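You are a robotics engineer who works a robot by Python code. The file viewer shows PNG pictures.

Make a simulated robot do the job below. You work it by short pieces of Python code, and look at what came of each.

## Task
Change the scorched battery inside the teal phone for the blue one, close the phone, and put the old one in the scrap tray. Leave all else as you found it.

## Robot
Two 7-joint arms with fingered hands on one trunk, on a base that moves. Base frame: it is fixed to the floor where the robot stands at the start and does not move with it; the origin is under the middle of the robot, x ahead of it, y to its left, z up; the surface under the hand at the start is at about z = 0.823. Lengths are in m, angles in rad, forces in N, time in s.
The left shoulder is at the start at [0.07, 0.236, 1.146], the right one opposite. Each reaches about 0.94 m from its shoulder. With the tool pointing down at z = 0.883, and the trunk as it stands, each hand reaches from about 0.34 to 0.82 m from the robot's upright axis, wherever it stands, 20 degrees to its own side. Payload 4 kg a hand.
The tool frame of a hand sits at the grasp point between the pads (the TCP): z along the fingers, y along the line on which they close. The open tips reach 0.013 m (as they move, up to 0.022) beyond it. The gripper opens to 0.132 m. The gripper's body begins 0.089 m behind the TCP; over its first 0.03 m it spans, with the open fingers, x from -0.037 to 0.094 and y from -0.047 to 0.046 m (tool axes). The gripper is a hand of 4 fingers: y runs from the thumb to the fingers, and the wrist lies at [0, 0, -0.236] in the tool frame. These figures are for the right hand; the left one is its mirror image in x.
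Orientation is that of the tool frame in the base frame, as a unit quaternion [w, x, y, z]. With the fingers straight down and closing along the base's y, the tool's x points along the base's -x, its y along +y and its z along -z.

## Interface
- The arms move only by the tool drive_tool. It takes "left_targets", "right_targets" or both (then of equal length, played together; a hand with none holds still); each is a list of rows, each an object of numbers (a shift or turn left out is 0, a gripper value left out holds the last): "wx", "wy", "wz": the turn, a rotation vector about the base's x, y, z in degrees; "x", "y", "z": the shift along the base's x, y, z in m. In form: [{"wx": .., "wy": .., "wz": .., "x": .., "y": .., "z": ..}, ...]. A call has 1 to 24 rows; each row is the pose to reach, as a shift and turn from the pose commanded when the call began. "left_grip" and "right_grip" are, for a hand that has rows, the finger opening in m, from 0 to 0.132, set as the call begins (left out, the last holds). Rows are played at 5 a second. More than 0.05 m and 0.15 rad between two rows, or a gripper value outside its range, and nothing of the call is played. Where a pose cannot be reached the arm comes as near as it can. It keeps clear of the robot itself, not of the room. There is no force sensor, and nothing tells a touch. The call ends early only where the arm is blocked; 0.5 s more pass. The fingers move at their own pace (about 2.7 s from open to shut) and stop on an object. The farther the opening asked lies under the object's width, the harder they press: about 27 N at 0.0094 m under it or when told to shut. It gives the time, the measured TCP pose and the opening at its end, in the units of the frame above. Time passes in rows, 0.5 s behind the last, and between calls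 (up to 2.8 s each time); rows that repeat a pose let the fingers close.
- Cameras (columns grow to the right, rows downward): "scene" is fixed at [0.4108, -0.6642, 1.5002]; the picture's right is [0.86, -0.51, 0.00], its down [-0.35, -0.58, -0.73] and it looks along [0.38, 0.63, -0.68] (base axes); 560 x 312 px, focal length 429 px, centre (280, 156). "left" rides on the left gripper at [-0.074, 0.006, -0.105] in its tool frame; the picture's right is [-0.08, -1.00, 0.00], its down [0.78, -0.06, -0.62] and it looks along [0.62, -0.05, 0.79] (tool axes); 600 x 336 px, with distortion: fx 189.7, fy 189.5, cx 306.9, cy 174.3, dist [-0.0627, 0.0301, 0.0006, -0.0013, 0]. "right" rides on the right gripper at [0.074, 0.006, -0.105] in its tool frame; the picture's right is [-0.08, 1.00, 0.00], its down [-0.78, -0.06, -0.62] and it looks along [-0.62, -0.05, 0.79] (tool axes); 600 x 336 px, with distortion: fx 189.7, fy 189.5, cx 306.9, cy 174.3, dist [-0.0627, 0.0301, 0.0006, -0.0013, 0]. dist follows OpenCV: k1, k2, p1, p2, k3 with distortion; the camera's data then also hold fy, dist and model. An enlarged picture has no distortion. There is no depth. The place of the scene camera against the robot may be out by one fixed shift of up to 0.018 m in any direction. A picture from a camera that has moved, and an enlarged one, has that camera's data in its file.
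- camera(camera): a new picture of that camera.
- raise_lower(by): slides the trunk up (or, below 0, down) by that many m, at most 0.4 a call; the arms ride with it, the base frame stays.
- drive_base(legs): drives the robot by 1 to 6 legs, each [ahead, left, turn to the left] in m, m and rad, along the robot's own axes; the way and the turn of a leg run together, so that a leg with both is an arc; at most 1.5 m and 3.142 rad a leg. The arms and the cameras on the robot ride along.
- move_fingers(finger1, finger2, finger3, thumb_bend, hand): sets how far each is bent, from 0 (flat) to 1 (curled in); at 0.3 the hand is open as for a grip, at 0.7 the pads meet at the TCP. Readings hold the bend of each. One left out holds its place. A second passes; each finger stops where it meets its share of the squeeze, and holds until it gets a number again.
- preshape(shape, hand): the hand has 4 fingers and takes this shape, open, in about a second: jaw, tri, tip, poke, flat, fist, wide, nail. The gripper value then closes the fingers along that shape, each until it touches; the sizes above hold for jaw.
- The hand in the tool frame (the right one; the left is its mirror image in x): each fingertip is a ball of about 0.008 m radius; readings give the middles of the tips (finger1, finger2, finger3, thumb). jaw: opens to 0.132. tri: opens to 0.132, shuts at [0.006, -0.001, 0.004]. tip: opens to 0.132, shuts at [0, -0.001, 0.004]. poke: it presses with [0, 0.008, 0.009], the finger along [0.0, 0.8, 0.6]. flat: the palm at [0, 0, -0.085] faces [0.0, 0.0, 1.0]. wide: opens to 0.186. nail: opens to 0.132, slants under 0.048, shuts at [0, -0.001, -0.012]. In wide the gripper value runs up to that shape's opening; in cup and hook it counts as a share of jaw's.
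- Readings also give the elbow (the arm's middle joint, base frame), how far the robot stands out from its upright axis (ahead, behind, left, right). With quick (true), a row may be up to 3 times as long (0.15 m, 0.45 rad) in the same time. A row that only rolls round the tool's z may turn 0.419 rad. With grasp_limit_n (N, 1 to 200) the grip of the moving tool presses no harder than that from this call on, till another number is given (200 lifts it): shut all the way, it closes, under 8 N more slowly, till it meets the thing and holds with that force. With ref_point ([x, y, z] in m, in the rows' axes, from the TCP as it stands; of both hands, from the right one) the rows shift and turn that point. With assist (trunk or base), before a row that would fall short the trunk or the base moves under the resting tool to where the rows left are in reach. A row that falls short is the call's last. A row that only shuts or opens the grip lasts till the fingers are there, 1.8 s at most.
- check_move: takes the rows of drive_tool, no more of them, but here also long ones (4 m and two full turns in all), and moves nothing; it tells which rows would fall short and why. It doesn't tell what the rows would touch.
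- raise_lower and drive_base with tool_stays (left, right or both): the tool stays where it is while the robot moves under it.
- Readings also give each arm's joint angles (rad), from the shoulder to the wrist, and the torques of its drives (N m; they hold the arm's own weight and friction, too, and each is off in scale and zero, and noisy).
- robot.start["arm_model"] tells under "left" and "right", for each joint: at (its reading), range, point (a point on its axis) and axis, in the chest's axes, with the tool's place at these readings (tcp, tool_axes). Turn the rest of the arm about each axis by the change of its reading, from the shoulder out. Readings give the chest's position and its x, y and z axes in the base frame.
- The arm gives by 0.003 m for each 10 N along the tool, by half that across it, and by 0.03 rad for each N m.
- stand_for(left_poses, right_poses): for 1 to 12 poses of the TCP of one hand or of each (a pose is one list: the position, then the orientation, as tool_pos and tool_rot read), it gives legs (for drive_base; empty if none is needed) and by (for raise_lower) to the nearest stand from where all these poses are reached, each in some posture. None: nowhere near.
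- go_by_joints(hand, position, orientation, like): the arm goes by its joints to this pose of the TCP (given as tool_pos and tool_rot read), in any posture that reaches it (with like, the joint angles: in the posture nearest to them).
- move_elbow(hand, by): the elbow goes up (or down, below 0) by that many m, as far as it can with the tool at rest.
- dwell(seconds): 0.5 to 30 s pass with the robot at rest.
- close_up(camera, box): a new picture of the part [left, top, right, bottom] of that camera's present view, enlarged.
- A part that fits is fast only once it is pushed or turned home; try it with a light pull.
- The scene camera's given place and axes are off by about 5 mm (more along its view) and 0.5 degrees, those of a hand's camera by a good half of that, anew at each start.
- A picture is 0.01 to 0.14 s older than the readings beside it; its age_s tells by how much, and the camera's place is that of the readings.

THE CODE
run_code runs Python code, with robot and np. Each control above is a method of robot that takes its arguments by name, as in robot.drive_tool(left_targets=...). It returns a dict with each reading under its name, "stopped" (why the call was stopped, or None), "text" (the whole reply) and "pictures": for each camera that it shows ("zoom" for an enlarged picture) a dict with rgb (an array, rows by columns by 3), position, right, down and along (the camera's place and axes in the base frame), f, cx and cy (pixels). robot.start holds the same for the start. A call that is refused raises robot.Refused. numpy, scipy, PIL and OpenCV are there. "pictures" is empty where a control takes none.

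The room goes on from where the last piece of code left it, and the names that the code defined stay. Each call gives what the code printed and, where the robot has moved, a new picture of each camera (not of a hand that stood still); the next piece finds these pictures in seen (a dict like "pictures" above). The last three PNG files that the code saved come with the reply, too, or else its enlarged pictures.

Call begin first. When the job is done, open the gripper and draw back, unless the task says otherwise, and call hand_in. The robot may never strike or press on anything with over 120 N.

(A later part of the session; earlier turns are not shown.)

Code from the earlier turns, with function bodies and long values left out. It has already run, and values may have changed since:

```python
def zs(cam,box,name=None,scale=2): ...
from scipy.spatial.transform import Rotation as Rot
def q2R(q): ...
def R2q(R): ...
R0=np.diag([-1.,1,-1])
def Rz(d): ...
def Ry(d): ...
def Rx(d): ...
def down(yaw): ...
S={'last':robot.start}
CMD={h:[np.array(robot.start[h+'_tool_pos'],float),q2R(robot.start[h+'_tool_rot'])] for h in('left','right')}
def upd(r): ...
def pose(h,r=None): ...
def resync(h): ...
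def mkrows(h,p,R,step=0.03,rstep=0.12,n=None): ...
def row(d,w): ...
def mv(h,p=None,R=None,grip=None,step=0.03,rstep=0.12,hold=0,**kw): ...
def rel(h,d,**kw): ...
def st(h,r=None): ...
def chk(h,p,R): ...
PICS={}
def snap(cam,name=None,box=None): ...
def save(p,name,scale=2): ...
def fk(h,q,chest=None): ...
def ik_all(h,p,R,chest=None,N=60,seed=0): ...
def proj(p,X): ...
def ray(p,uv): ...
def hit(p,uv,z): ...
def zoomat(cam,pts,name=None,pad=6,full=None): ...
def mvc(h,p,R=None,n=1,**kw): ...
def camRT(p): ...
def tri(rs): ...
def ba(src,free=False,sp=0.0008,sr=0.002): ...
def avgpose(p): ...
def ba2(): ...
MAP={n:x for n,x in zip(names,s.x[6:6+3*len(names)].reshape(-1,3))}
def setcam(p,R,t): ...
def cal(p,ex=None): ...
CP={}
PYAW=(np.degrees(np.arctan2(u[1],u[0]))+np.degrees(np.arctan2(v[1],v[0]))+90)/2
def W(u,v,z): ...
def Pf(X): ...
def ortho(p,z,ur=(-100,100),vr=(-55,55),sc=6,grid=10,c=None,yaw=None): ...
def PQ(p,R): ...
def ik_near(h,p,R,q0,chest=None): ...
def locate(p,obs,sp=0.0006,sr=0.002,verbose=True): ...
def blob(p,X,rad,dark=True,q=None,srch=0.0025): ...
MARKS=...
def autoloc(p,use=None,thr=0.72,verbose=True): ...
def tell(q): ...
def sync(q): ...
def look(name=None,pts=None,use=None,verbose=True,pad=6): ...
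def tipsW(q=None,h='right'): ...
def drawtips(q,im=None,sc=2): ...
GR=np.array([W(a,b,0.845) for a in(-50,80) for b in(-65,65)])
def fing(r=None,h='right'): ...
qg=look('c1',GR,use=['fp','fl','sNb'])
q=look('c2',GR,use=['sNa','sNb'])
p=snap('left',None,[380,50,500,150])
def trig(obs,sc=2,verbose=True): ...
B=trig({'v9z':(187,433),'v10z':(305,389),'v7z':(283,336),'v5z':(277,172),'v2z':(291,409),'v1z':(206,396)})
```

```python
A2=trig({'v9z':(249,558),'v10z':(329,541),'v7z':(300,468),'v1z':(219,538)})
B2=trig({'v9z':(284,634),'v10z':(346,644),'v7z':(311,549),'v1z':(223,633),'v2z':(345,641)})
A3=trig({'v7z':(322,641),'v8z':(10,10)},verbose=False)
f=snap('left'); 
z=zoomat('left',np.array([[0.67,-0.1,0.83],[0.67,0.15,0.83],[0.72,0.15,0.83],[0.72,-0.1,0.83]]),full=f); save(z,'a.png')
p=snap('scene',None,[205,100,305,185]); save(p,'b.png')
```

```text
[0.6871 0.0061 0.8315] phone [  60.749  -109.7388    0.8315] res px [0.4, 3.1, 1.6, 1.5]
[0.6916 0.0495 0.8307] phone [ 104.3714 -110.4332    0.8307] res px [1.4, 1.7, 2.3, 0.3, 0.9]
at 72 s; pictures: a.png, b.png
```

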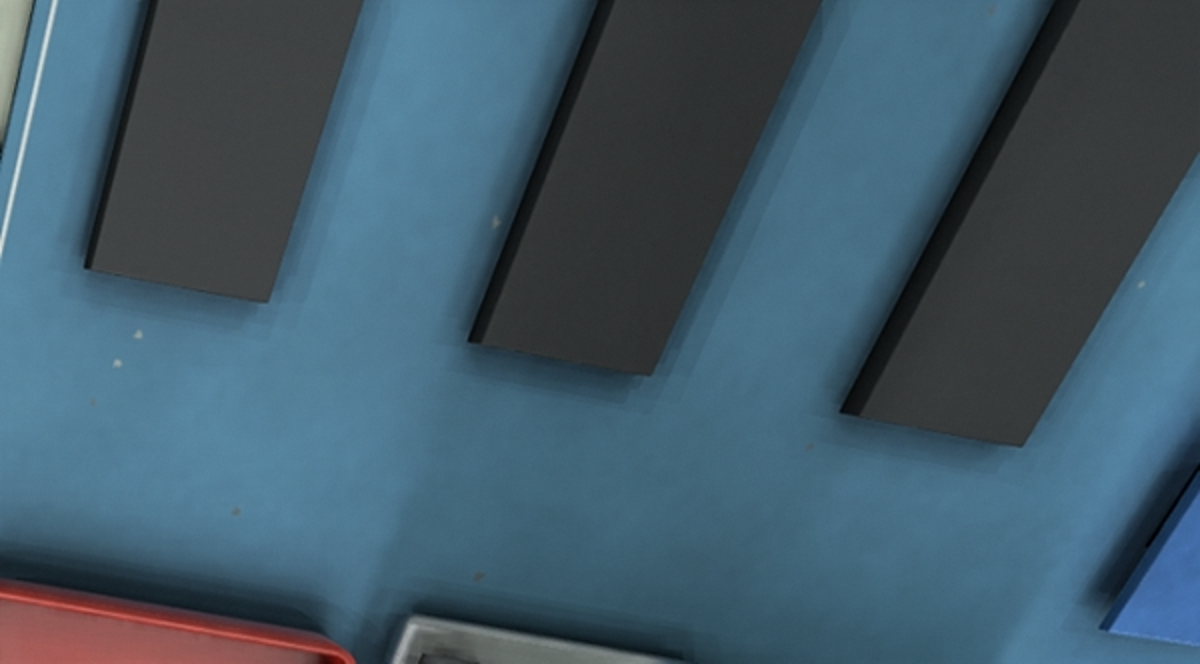

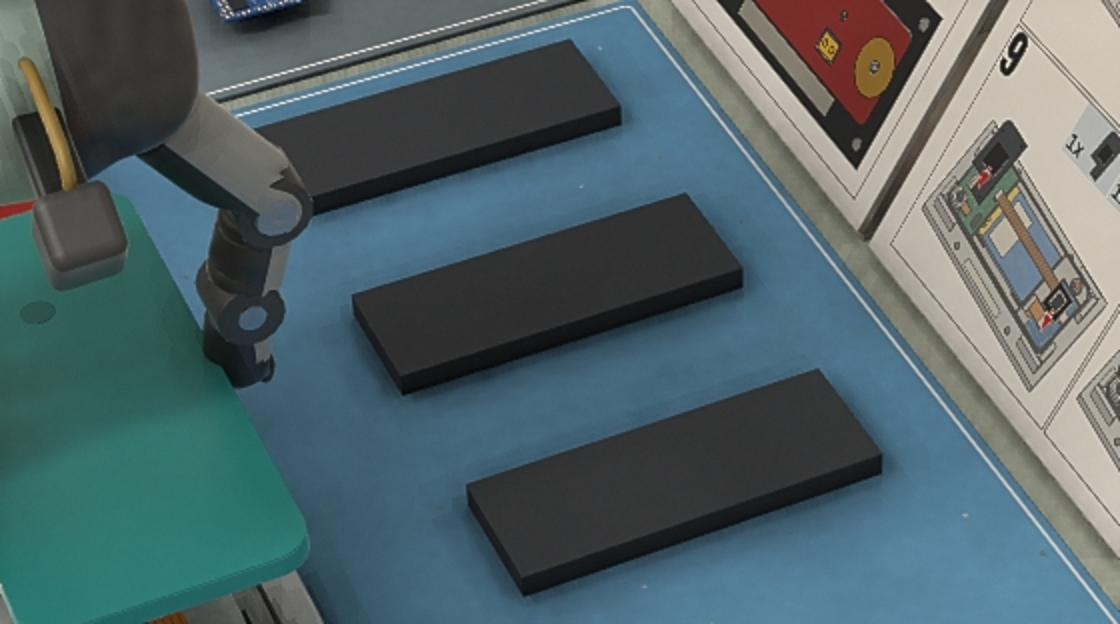

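```python
CPAD=np.array([0.739,-0.0685,0])
c=chk('right',CPAD+[0,0,0.88],down(PYAW-90))
mv('right',CPAD+[0,0,0.89],down(PYAW-90),step=0.02,rstep=0.1,hold=1); st('right')
mv('right',CPAD+[0,0,0.85],step=0.01,hold=2); st('right'); print(S['last']['right_elbow'])
p=snap('scene',None,[205,120,325,210]); save(p,'a.png')
```

```text
every row is in reach
right fingertips at the last pose, as now bent (base frame): [[0.719, -0.022, 0.875], [0.742, -0.024, 0.876], [0.765, -0.026, 0.876], [0.735, -0.114, 0.876]]
right t 75.7 pos [ 0.7396 -0.0686  0.8905] err mm [ 0.6 -0.1  0.5] rot err [-0.    0.    0.17] gap 0.0722 q [1.726, -0.033, -1.974, 1.068, -1.278, 0.328, 1.206] tq [13.99, 2.76, 6.79, -1.43, 0.02, -0.27, 0.01]
right t 77.0 pos [ 0.739 -0.069  0.849] err mm [ 0.  -0.5 -1. ] rot err [-0.   -0.11  0.17] gap 0.0722 q [1.655, -0.045, -2.0, 1.035, -1.23, 0.284, 1.197] tq [15.76, 2.51, 7.34, -1.48, 0.18, -0.25, 0.11]
[0.5452, -0.2734, 1.243]
at 77 s; pictures: scene, right, a.png
```

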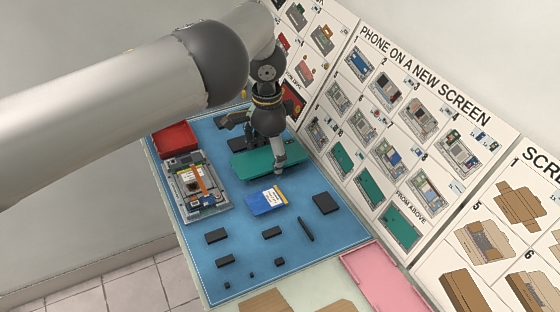

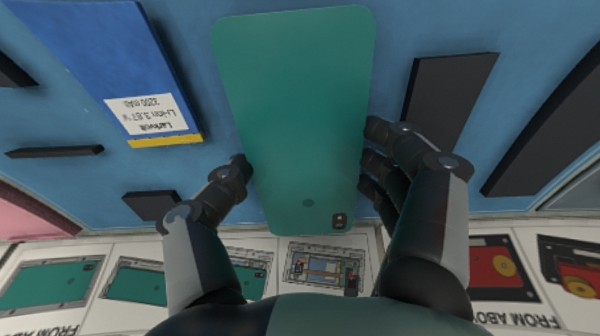

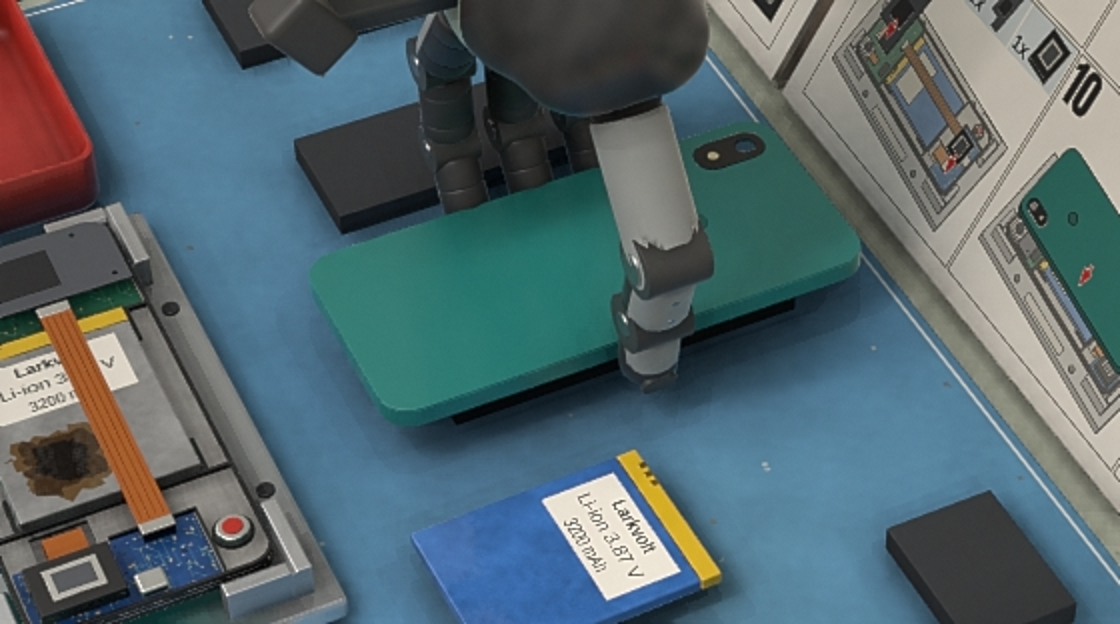

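```python
for zz in(0.842,0.839,0.837):
    mv('right',CPAD+[0,0,zz],step=0.004,hold=1); st('right')
p=snap('scene',None,[220,130,310,200]); save(p,'a.png')
mv('right',grip=0.092,hold=5); st('right'); fing()
p=snap('scene',None,[220,130,310,200]); save(p,'b.png')
rel('right',[0,0,0.06],step=0.012,hold=1); st('right')
```

```text
right t 77.9 pos [ 0.7391 -0.0675  0.8418] err mm [ 0.1  1.  -0.2] rot err [-0.   -0.11  0.17] gap 0.0722 q [1.642, -0.052, -2.005, 1.019, -1.222, 0.281, 1.192] tq [15.68, 2.83, 7.1, -1.72, 0.13, -0.26, 0.1]
right t 78.3 pos [ 0.7382 -0.0673  0.8379] err mm [-0.8  1.2 -1.1] rot err [-0.   -0.11  0.17] gap 0.0722 q [1.637, -0.052, -2.007, 1.019, -1.218, 0.278, 1.192] tq [15.76, 1.16, 7.25, -2.02, 0.09, -0.23, -0.07]
right t 79.1 pos [ 0.7398 -0.0679  0.8375] err mm [0.8 0.6 0.5] rot err [ 0.11 -0.12  0.17] gap 0.0722 q [1.662, -0.058, -2.047, 1.031, -1.19, 0.314, 1.216] tq [15.79, 2.81, 6.55, -1.26, 0.28, -0.21, -0.02]
right t 81.7 pos [ 0.7399 -0.068   0.8375] err mm [0.9 0.5 0.5] rot err [-0.   -0.11  0.17] gap 0.0914 q [1.662, -0.058, -2.047, 1.031, -1.19, 0.314, 1.215] tq [15.3, 2.37, 7.11, -1.94, 0.15, -0.18, 0.11]
gap 0.0914 bend [0.42, 0.42, 0.42, 0.43] tips [[22.8, 54.2, 5.0], [-0.4, 53.4, 4.8], [-22.9, 54.6, 4.2], [0.0, -54.4, 4.4]]
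right t 83.1 pos [ 0.7376 -0.0674  0.8985] err mm [-1.4  1.1  1.5] rot err [ 0.11 -0.12  0.17] gap 0.0914 q [1.759, -0.03, -1.984, 1.091, -1.276, 0.353, 1.22] tq [14.63, 2.3, 6.58, -2.34, -0.02, 0.01, 0.01]
at 83 s; pictures: scene, right, a.png, b.png
```

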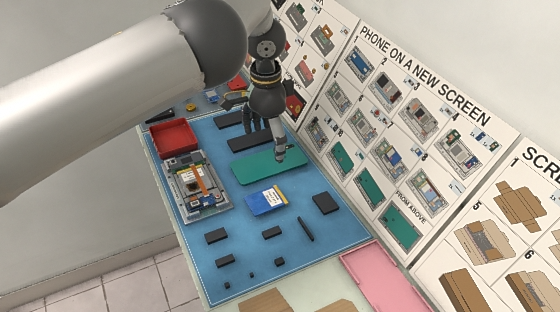

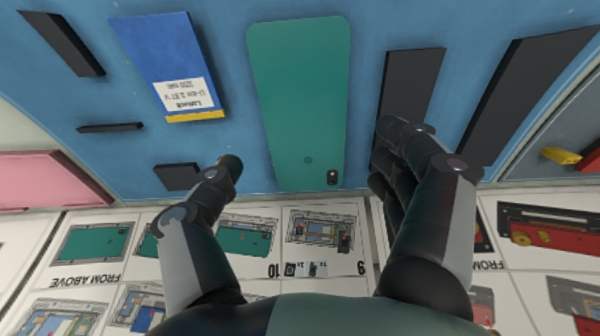

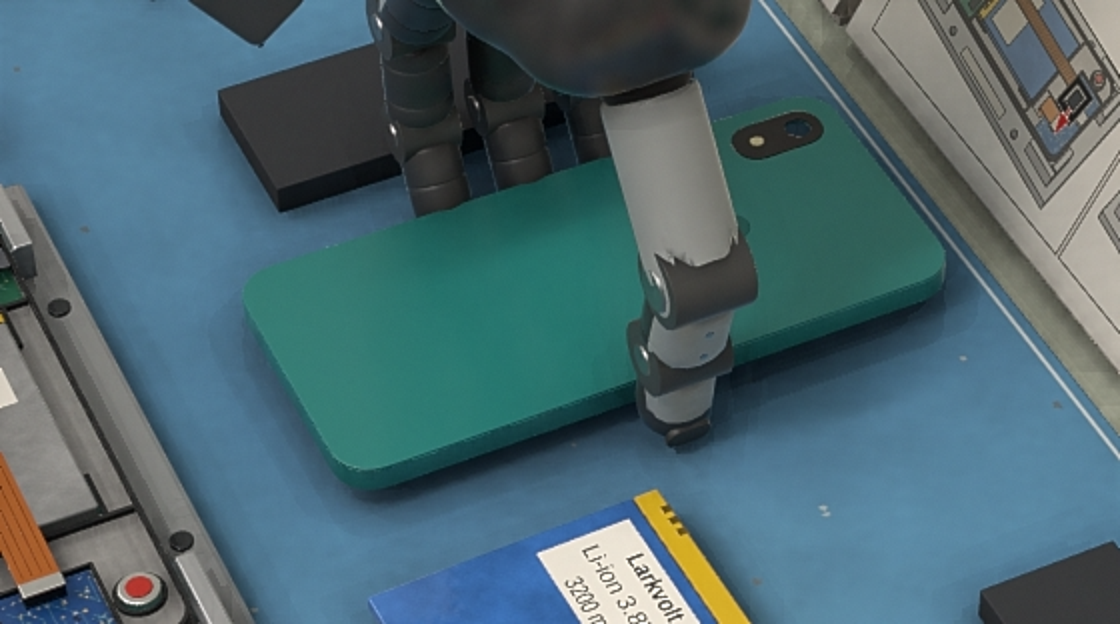

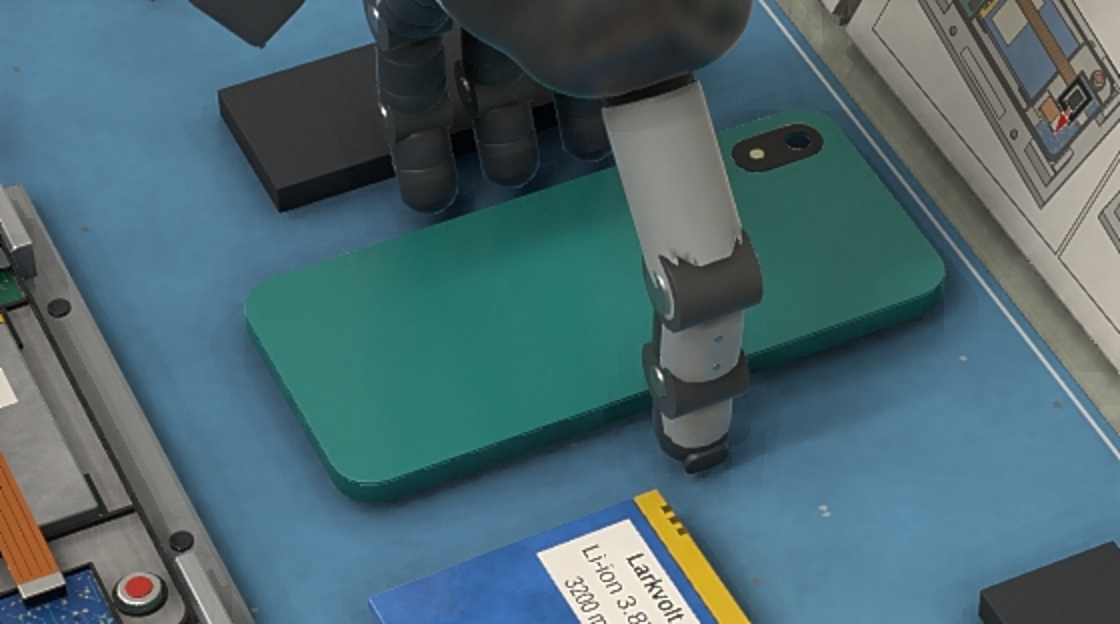

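```python
COVERMARK={'fp':Pf(MAP['fp']),'fl':Pf(MAP['fl'])}
for n in('fp','fl'): MARKS.pop(n)
def box(u0,u1,v0,v1,z=0.845): return np.array([W(a,b,z) for a in(u0,u1) for b in(v0,v1)])
def survey(name,extra={}):
    q=look(name,box(-85,85,-52,52,0.835))
    for sfx,b in {'T':box(25,82,-38,38),'B':box(-82,-25,-38,38),'M':box(-45,45,-38,38),**extra}.items():
        z=zoomat('right',b,None,pad=2,full=q['full']); CP[name+sfx]=setcam(z,*camRT(q)); CP[name+sfx]['true']=q['true']
    return q
mv('right',W(25,0,0.90),down(PYAW),grip=0.132,hold=3); st('right')
q=survey('i1'); 
ortho(q,0.846).save('a.png'); save(CP['i1T'],'b.png'); save(CP['i1B'],'c.png')
```

```text
right t 86.5 pos [ 0.5739 -0.0203  0.9002] err mm [-0.8 -0.3  0.2] rot err [ 0.15 -0.17  0.04] gap 0.1319 q [1.936, -0.024, -2.019, 1.751, -1.054, 0.274, 0.284] tq [12.14, 4.8, 7.68, -1.79, 0.13, -0.05, 0.09]
['sFa 0.71', 'sFb 0.75', 'sNa 0.96', 'sNb 0.94']
loc: dx mm [0.42 0.2  0.5 ] dr mrad [ 0.3 -0.4  0.1] px 0.2
true tool: u,v,z [25.0129  0.0236  0.901 ] rot about u,v,z [-0.13 -0.24  0.01]
at 87 s; pictures: scene, right, a.png, b.png, c.png
```

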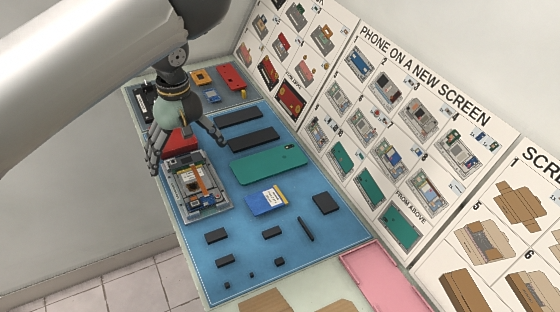

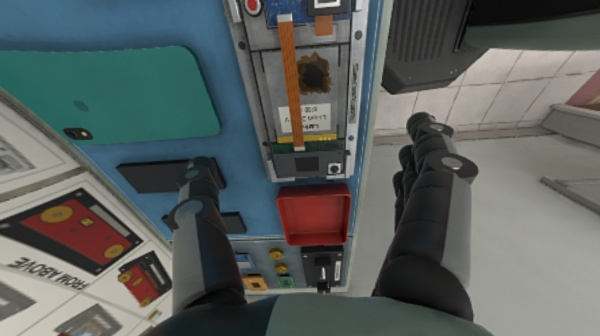

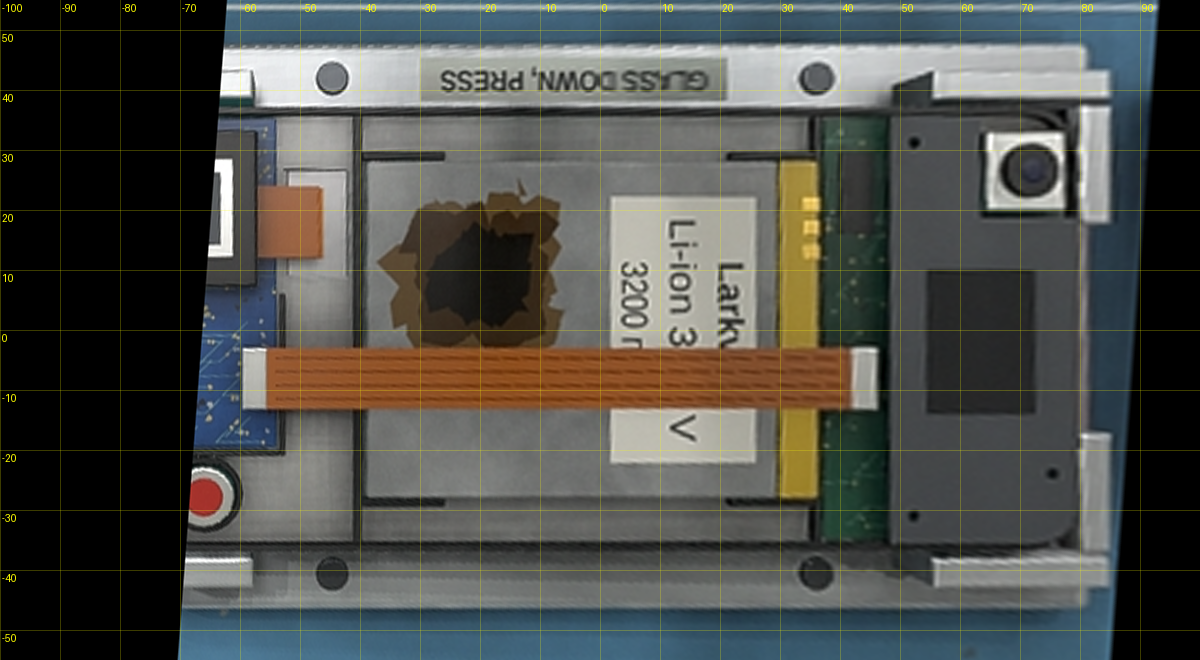

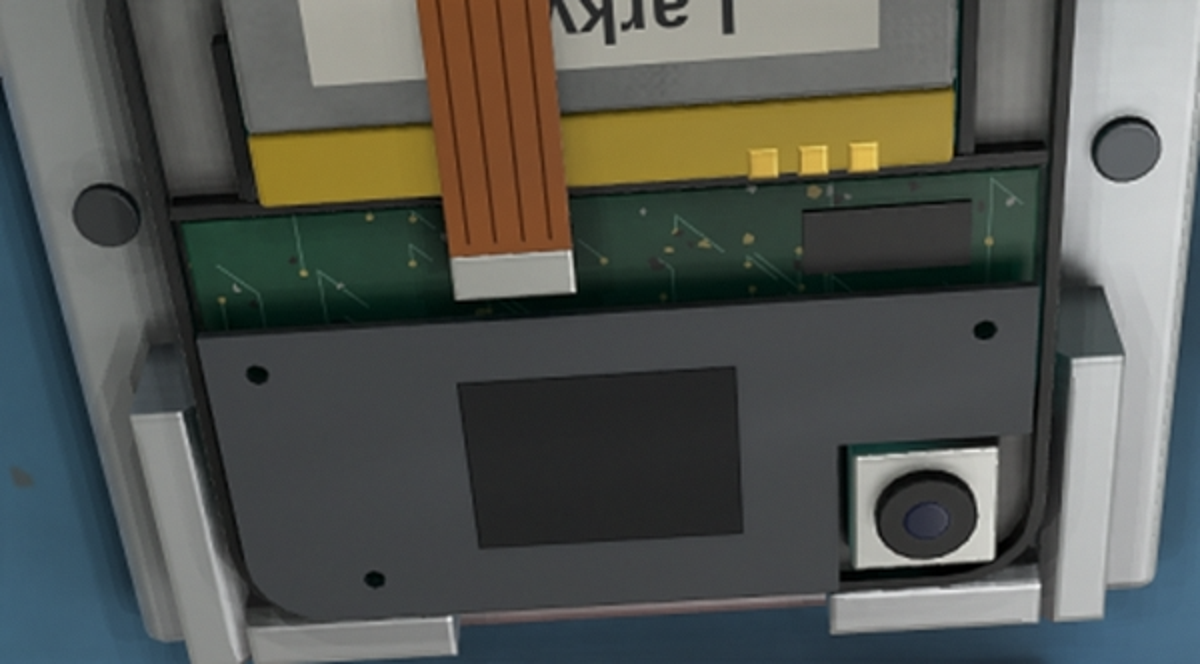

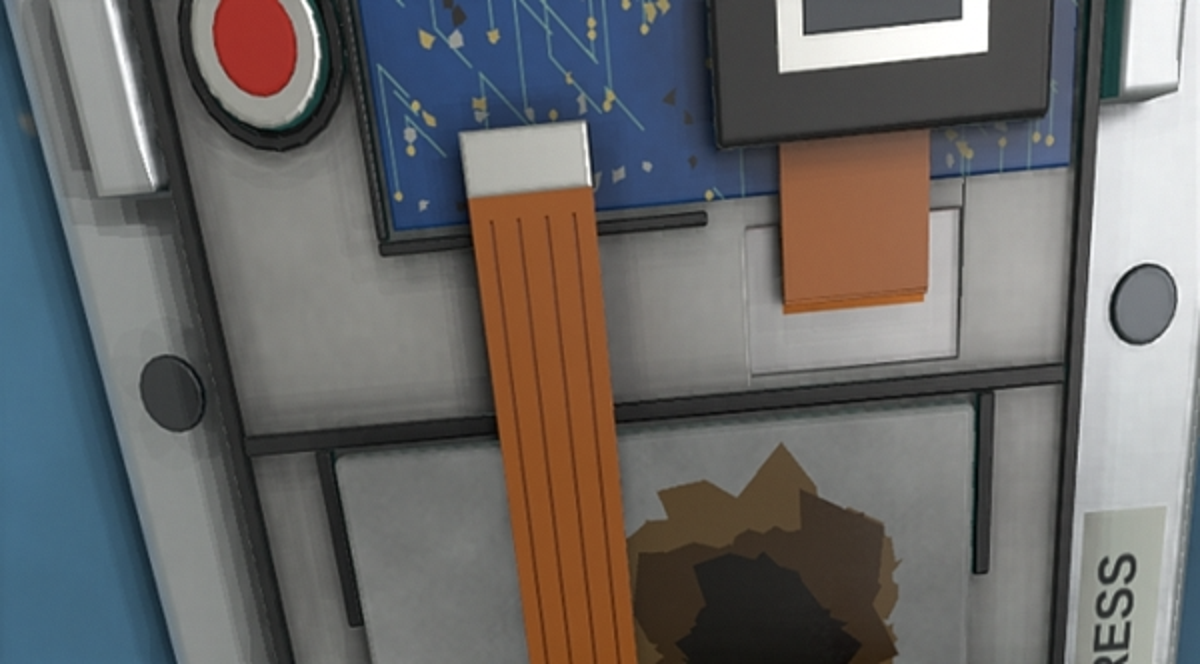

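```python
mv('right',W(-30,0,0.90),down(PYAW),hold=3); st('right')
q=survey('i2')
tgt=W(-5,25,0.885); R=Ry(-30)@down(PYAW-90); c=chk('right',tgt,R)
if 'every row' in c['text']:
    mv('right',W(-5,25,0.92),R); mv('right',tgt,R,hold=3); st('right')
    q=survey('i3'); save(CP['i3'],'a.png'); save(CP['i3T'],'b.png'); save(CP['i3B'],'c.png')
```

```text
right t 87.9 pos [ 0.5692 -0.0757  0.8994] err mm [-0.7 -0.9 -0.6] rot err [ 0.32 -0.18 -0.04] gap 0.1319 q [1.95, 0.124, -2.042, 1.899, -1.052, 0.222, 0.264] tq [12.4, 4.17, 7.29, -0.48, 0.0, -0.02, -0.01]
['sFa 0.72', 'sFb 0.78', 'sNa 0.93', 'sNb 0.91', 'k1 0.74']
loc: dx mm [-0.08  0.69  0.69] dr mrad [ 0.3 -0.4  0.3] px 0.31
true tool: u,v,z [-30.2388   0.6192   0.9005] rot about u,v,z [-0.11 -0.33 -0.05]
every row is in reach
right fingertips at the last pose, as now bent (base frame): [[0.535, 0.029, 0.873], [0.555, 0.027, 0.884], [0.575, 0.025, 0.896], [0.543, -0.123, 0.879]]
right t 92.3 pos [ 0.5473 -0.0486  0.8861] err mm [ 0.2 -0.9  1.1] rot err [-0.31 -0.04  0.15] gap 0.1319 q [1.967, -0.204, -2.077, 2.152, -1.232, -0.365, 2.409] tq [10.26, 7.88, 6.5, -0.79, -0.65, -0.54, 0.02]
['sFa 0.31', 'sFb 0.53', 'sNa 0.88', 'sNb 0.87', 'k4 0.88', 'k5 0.51', 'k1 0.56']
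loc: dx mm [-0.68  0.68 -0.59] dr mrad [-0.9 -0.3  1.1] px 0.11
true tool: u,v,z [-5.3667 25.9466  0.8846] rot about u,v,z [-21.67 -25.29 -87.43]
at 92 s; pictures: scene, right, a.png, b.png, c.png
```

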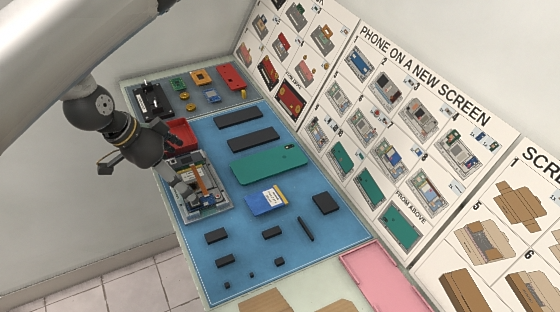

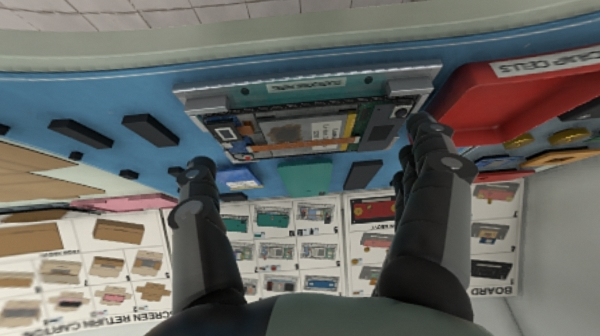

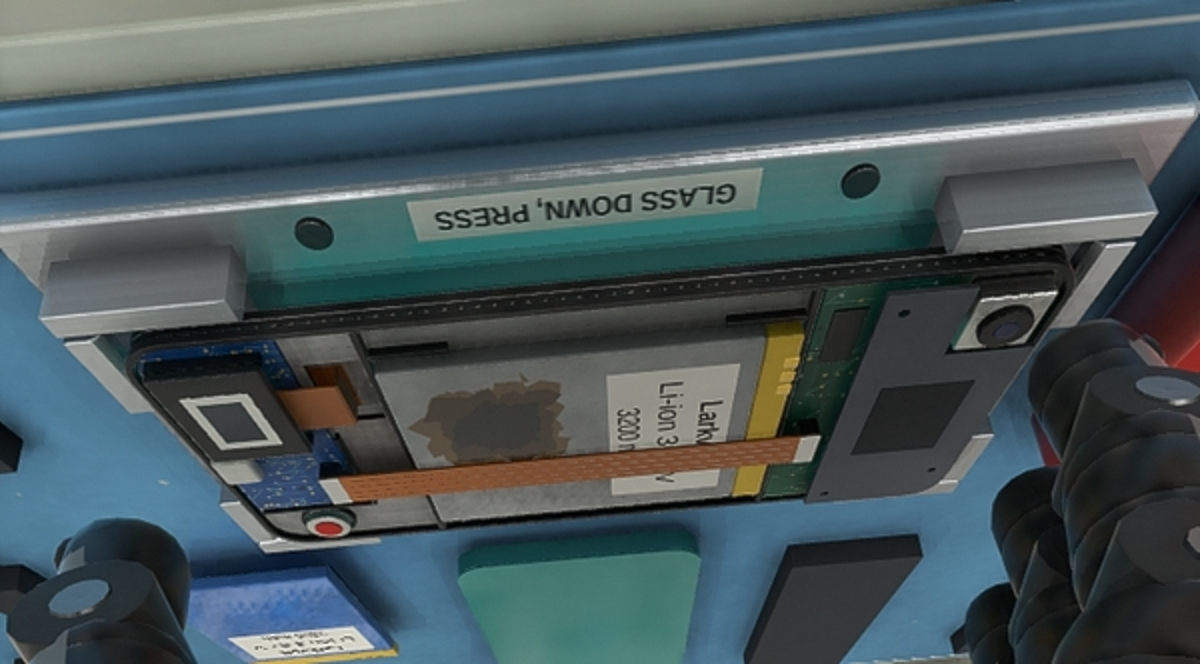

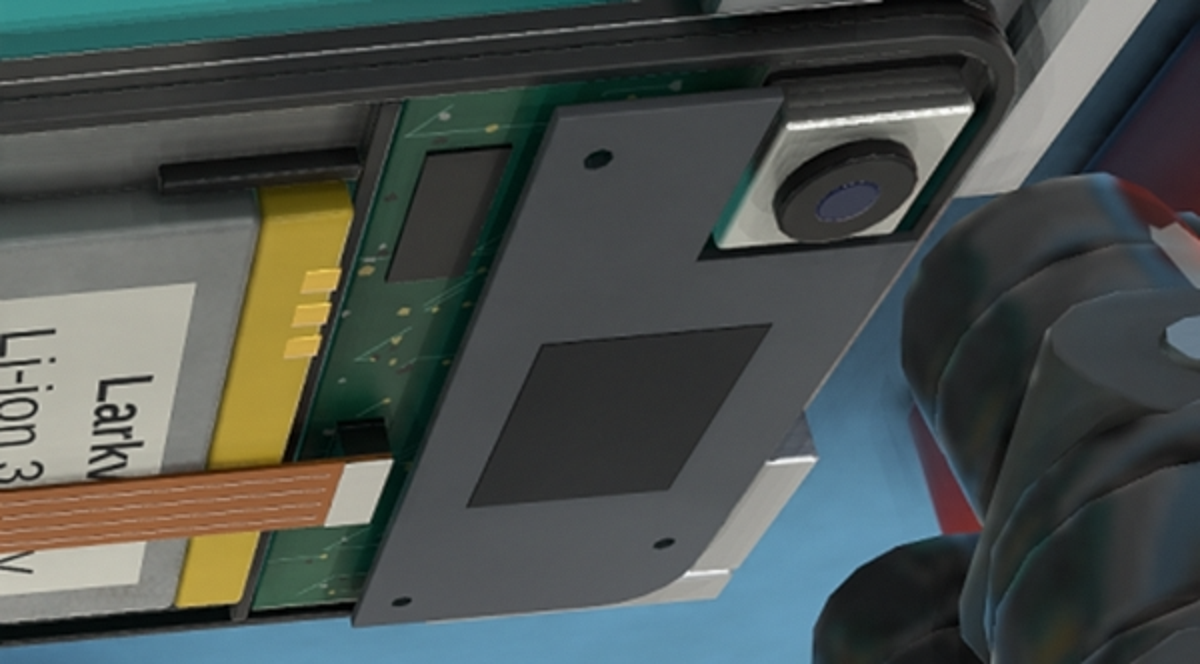

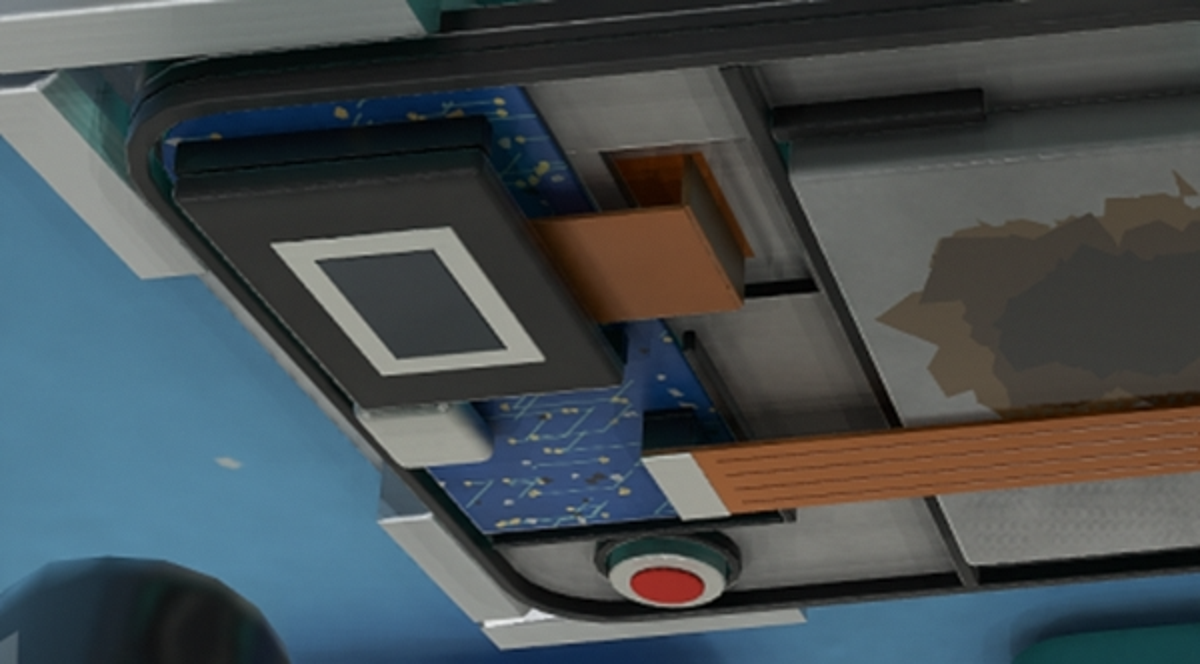

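```python
T={}
for n,o in {
'capT1':{'i1T':(451,257),'i3T':(325,527)},'capT2':{'i1T':(571,250),'i3T':(345,462)},'capT3':{'i1T':(456,300),'i3T':(370,524)},'capT4':{'i1T':(576,293),'i3T':(392,459)},
'capB1':{'i1B':(460,132),'i3B':(682,520)},'capB2':{'i1B':(588,121),'i3B':(642,458)},'capB3':{'i1B':(467,198),'i3B':(731,516)},'capB4':{'i1B':(593,187),'i3B':(690,454)},
'lab1':{'i1T':(315,86),'i3T':(139,584)},'lab2':{'i1T':(878,47),'i3T':(196,283)},
'yel1':{'i1T':(260,206),'i3T':(241,602)},'yel2':{'i1T':(952,160),'i3T':(353,209)},
'bat1':{'i1B':(334,458),'i3B':(972,565)},'bat2':{'i1B':(972,404),'i3B':(792,183)},
'rib':{'i1B':(988,572),'i3B':(985,108)},
'sh1':{'i1T':(457,383),'i3T':(468,507)},'sh2':{'i1T':(736,366),'i3T':(541,345)},'sh3':{'i1T':(743,532),'i3T':(772,323)},'sh4':{'i1T':(479,548),'i3T':(668,489)},
'h1':{'i1T':(257,375),'i3T':(402,602)},'h2':{'i1T':(985,330),'i3T':(598,159)},'h3':{'i1T':(375,579),'i3T':(664,544)},
'spk':{'i1B':(779,73),'i3B':(545,361)},'spk2':{'i1B':(988,51),'i3B':(451,227)},
'slot':{'i1B':(958,357),'i3B':(745,138)},
'pcb':{'i1T':(989,241),'i3T':(491,128)},
}.items():
    print(n,end=' '); T[n]=trig(o)
ortho(CP['i2'],0.846).save('a.png')
save(CP['i3M'],'b.png')
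```

```text
capT1 [ 0.5889 -0.0051  0.8478] phone [ 41.0146 -12.8648   0.8478] res px [1.4, 1.3]
capT2 [ 0.5791 -0.0042  0.8475] phone [41.0778 -3.0205  0.8475] res px [0.4, 0.4]
capT3 [ 0.5893 -0.0011  0.8479] phone [ 45.0207 -12.9067   0.8479] res px [1.0, 1.0]
capT4 [ 0.5793 -0.0003  0.8477] phone [45.0098 -2.9271  0.8477] res px [0.8, 0.8]
capB1 [ 0.5801 -0.1053  0.8478] phone [-59.554  -12.8708   0.8478] res px [0.1, 0.1]
capB2 [ 0.5701 -0.1043  0.8478] phone [-59.4086  -2.8215   0.8478] res px [0.9, 0.7]
capB3 [ 0.5806 -0.1013  0.8478] phone [-55.5428 -13.0263   0.8478] res px [0.5, 0.4]
capB4 [ 0.5705 -0.1004  0.8478] phone [-55.5296  -2.8821   0.8478] res px [0.6, 0.5]
lab1 [ 0.5964 -0.0214  0.8469] phone [ 25.5149 -21.7984   0.8469] res px [1.3, 1.1]
lab2 [ 0.5528 -0.0176  0.8468] phone [25.4515 22.0169  0.8468] res px [0.5, 0.6]
yel1 [ 0.6035 -0.0115  0.8464] phone [ 35.9574 -27.9662   0.8464] res px [1.5, 1.3]
yel2 [ 0.5477 -0.0067  0.8463] phone [35.8486 28.0093  0.8463] res px [0.1, 0.1]
bat1 [ 0.597  -0.086   0.8463] phone [-38.8063 -27.9518   0.8463] res px [3.4, 2.9]
bat2 [ 0.5415 -0.0811  0.8469] phone [-38.7889  27.7185   0.8469] res px [1.3, 1.4]
rib [ 0.5404 -0.0678  0.8441] phone [-25.5765  29.9603   0.8441] res px [1.4, 1.7]
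sh1 [0.5911 0.0079 0.8465] phone [ 54.1988 -13.9444   0.8465] res px [1.4, 1.4]
sh2 [0.5672 0.0098 0.8466] phone [53.9934 10.0443  0.8466] res px [0.3, 0.4]
sh3 [0.5687 0.0277 0.8465] phone [71.9891 10.0362  0.8465] res px [0.7, 0.8]
sh4 [0.5927 0.0257 0.8465] phone [ 72.071  -13.974    0.8465] res px [0.4, 0.5]
h1 [0.6079 0.0043 0.8464] phone [ 52.0886 -30.969    0.8464] res px [0.8, 0.7]
h2 [0.546  0.0096 0.8465] phone [51.994  31.1408  0.8465] res px [0.2, 0.2]
h3 [0.6028 0.0278 0.8465] phone [ 75.0173 -23.9055   0.8465] res px [1.0, 1.0]
spk [ 0.5551 -0.1047  0.8483] phone [-61.1007  12.1656   0.8483] res px [0.0, 0.0]
spk2 [ 0.5392 -0.1033  0.8482] phone [-61.1079  28.0741   0.8482] res px [1.0, 1.0]
slot [ 0.5419 -0.0844  0.8424] phone [-42.0725  27.0486   0.8424] res px [1.0, 1.1]
pcb [0.5449 0.0029 0.8434] phone [45.158  31.6528  0.8434] res px [0.1, 0.1]
at 92 s; pictures: a.png, b.png
```

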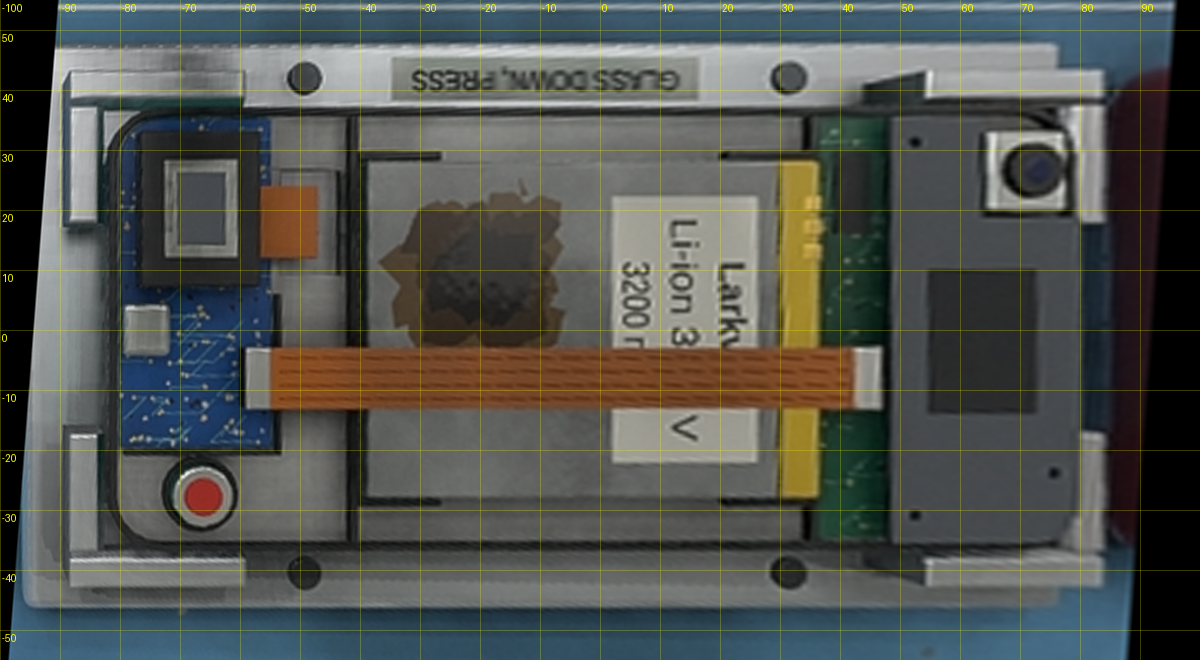

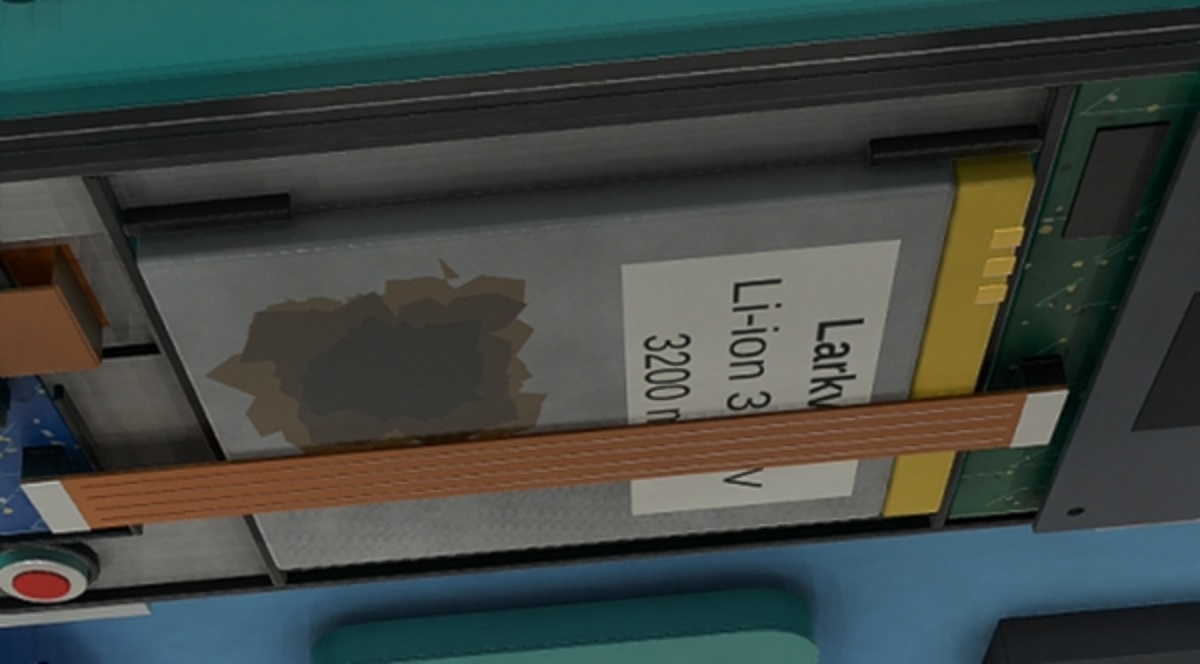

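```python
mv('right',W(-5,25,0.94)); mv('right',W(-7,-8,0.94),down(PYAW),hold=2)
r=upd(robot.preshape(shape='nail',hand='right')); fing()
NT={}
for g in(0.048,0.03,0.02,0.01,0.0):
    r=mv('right',grip=g,hold=6,grasp_limit_n=5); print(g); fing(); NT[g]=np.array(r['right_fingertips'])
    p=snap('right','n%g'%g,[245,125,365,215]); PICS['ns%g'%g]=snap('scene',None,[160,110,240,170])
save(PICS['n0.03'],'a.png');save(PICS['n0.01'],'b.png');save(PICS['ns0.02'],'c.png')
```

```text
gap 0.1319 bend [0.05, 0.3, 0.02, 0.21] tips [[23.0, 99.6, -10.7], [-0.2, 73.5, 5.2], [-23.2, 101.6, -9.8], [-0.2, -76.4, 3.7]]
0.048
gap 0.0489 bend [0.0, 0.59, 0.0, 0.42] tips [[22.2, 102.8, -11.5], [-0.4, 32.3, -9.8], [-23.2, 102.5, -13.2], [0.2, -33.3, -11.3]]
0.03
gap 0.0299 bend [0.01, 0.66, 0.02, 0.5] tips [[22.2, 102.8, -11.5], [0.4, 22.4, -10.8], [-22.9, 101.5, -11.1], [0.3, -24.5, -12.5]]
0.02
gap 0.0202 bend [0.01, 0.7, 0.05, 0.53] tips [[22.2, 102.8, -11.5], [-0.6, 18.6, -11.1], [-23.1, 98.8, -8.8], [0.0, -20.4, -11.8]]
0.01
gap 0.0093 bend [0.04, 0.72, 0.04, 0.57] tips [[23.2, 98.9, -9.7], [-0.3, 12.1, -9.6], [-23.2, 99.7, -10.1], [-0.4, -15.0, -12.5]]
0.0
gap 0.0002 bend [0.16, 0.76, 0.21, 0.88] tips [[23.3, 86.7, 0.1], [0.0, 4.4, -11.1], [-22.5, 82.1, 1.0], [0.6, -8.2, -13.1]]
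at 110 s; pictures: scene, right, a.png, b.png, c.png
```

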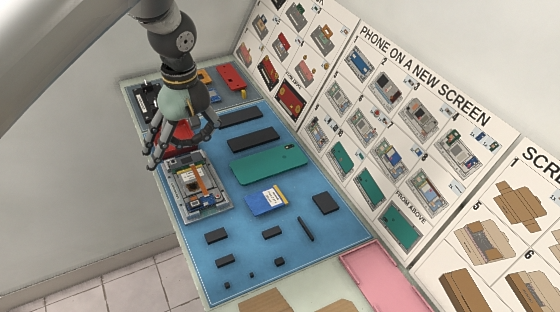

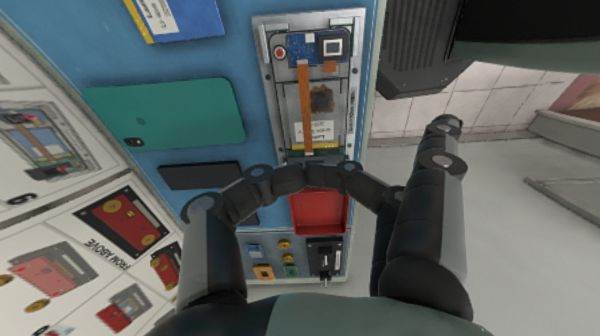

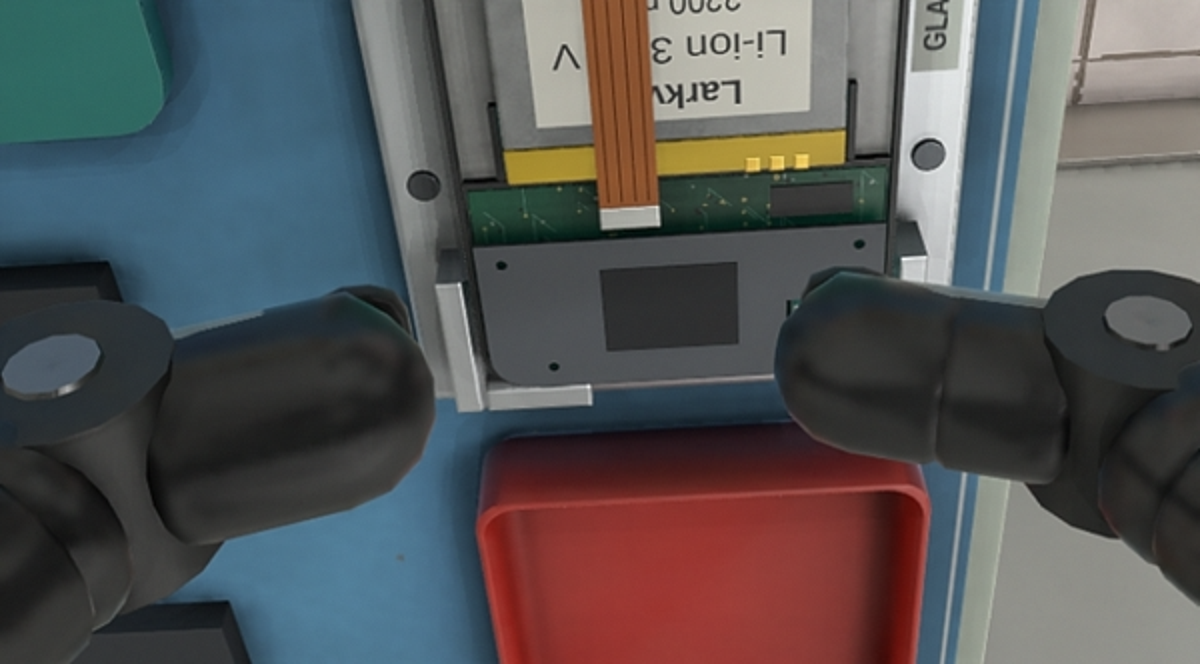

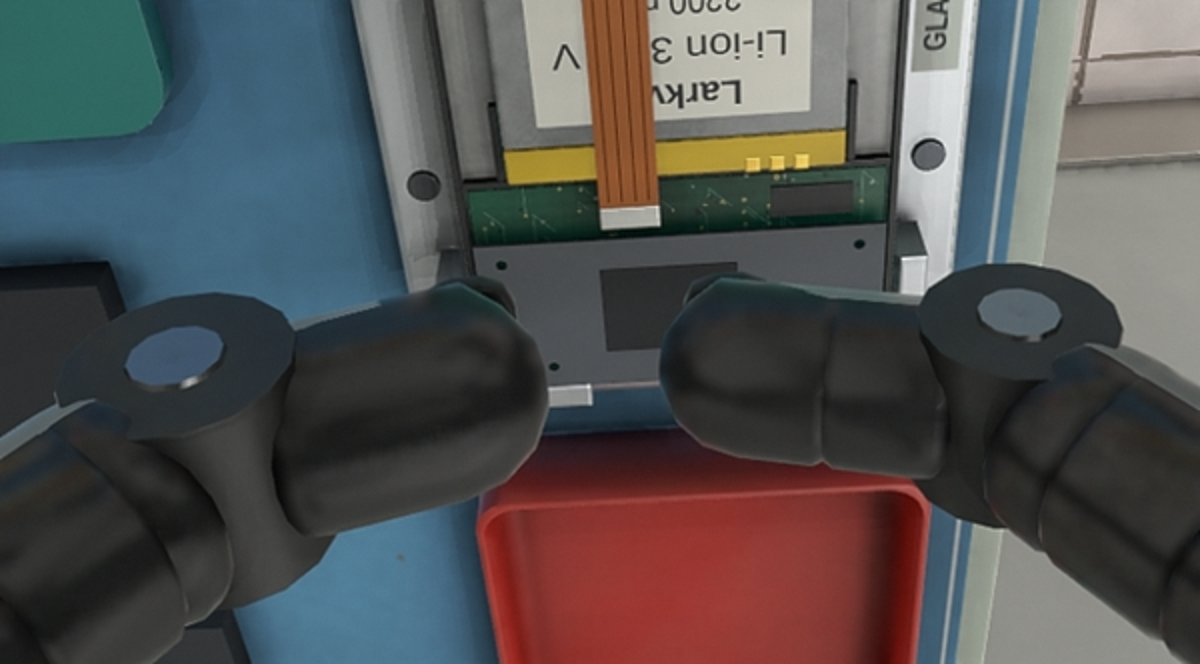

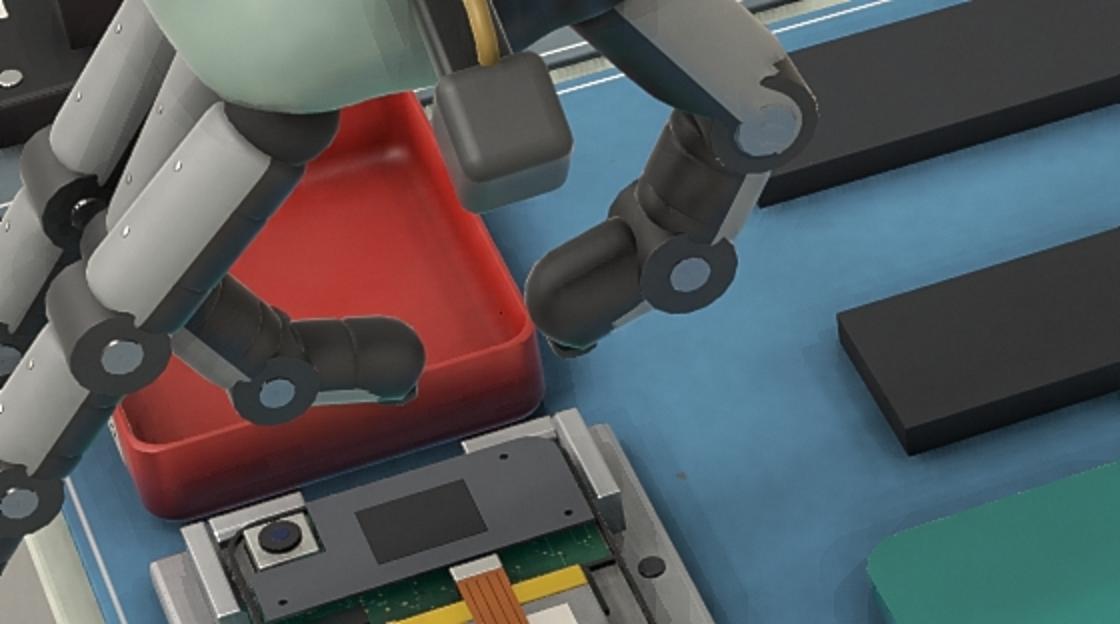

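```python
mv('right',W(-20,-8,0.94),grip=0.022,hold=3)
def wallgap():
    e=S['last']['left_elbow']; return (0.497-0.087*e[0])-(e[1]+0.087)
def lmove(p,R,step=0.04,rstep=0.3,lim=0.035):
    p0,Ra=CMD['left'][0].copy(),CMD['left'][1].copy(); d,w,n=mkrows('left',p,R,step,rstep)
    for i in range(n):
        g0=wallgap()
        r=mv('left',p0+d*(i+1)/n,Rot.from_rotvec(w*(i+1)/n).as_matrix()@Ra,step=0.02)
        print(np.round(pose('left')[0],3),'elbow',r['left_elbow'],'wall gap %.3f'%wallgap(),r['stands out'][2],r['left_joint angles'])
        if r.get('stopped') or (wallgap()<lim and wallgap()<g0): print('halt'); return False
    return True
print(wallgap())
ok=lmove(np.array([0.63,0.15,1.12]),R0)
```

```text
0.047876399999999986
[0.628 0.205 1.157] elbow [0.3562, 0.3303, 1.4826] wall gap 0.049 0.497 [2.679, 0.588, -2.452, 1.803, -1.302, 0.794, -2.246]
[0.629 0.178 1.14 ] elbow [0.369, 0.3292, 1.4789] wall gap 0.049 0.492 [2.628, 0.583, -2.391, 1.848, -1.26, 0.754, -2.129]
[0.629 0.15  1.121] elbow [0.3846, 0.321, 1.4696] wall gap 0.056 0.485 [2.567, 0.565, -2.339, 1.874, -1.216, 0.721, -2.033]
at 115 s; pictures: scene, right, left
```

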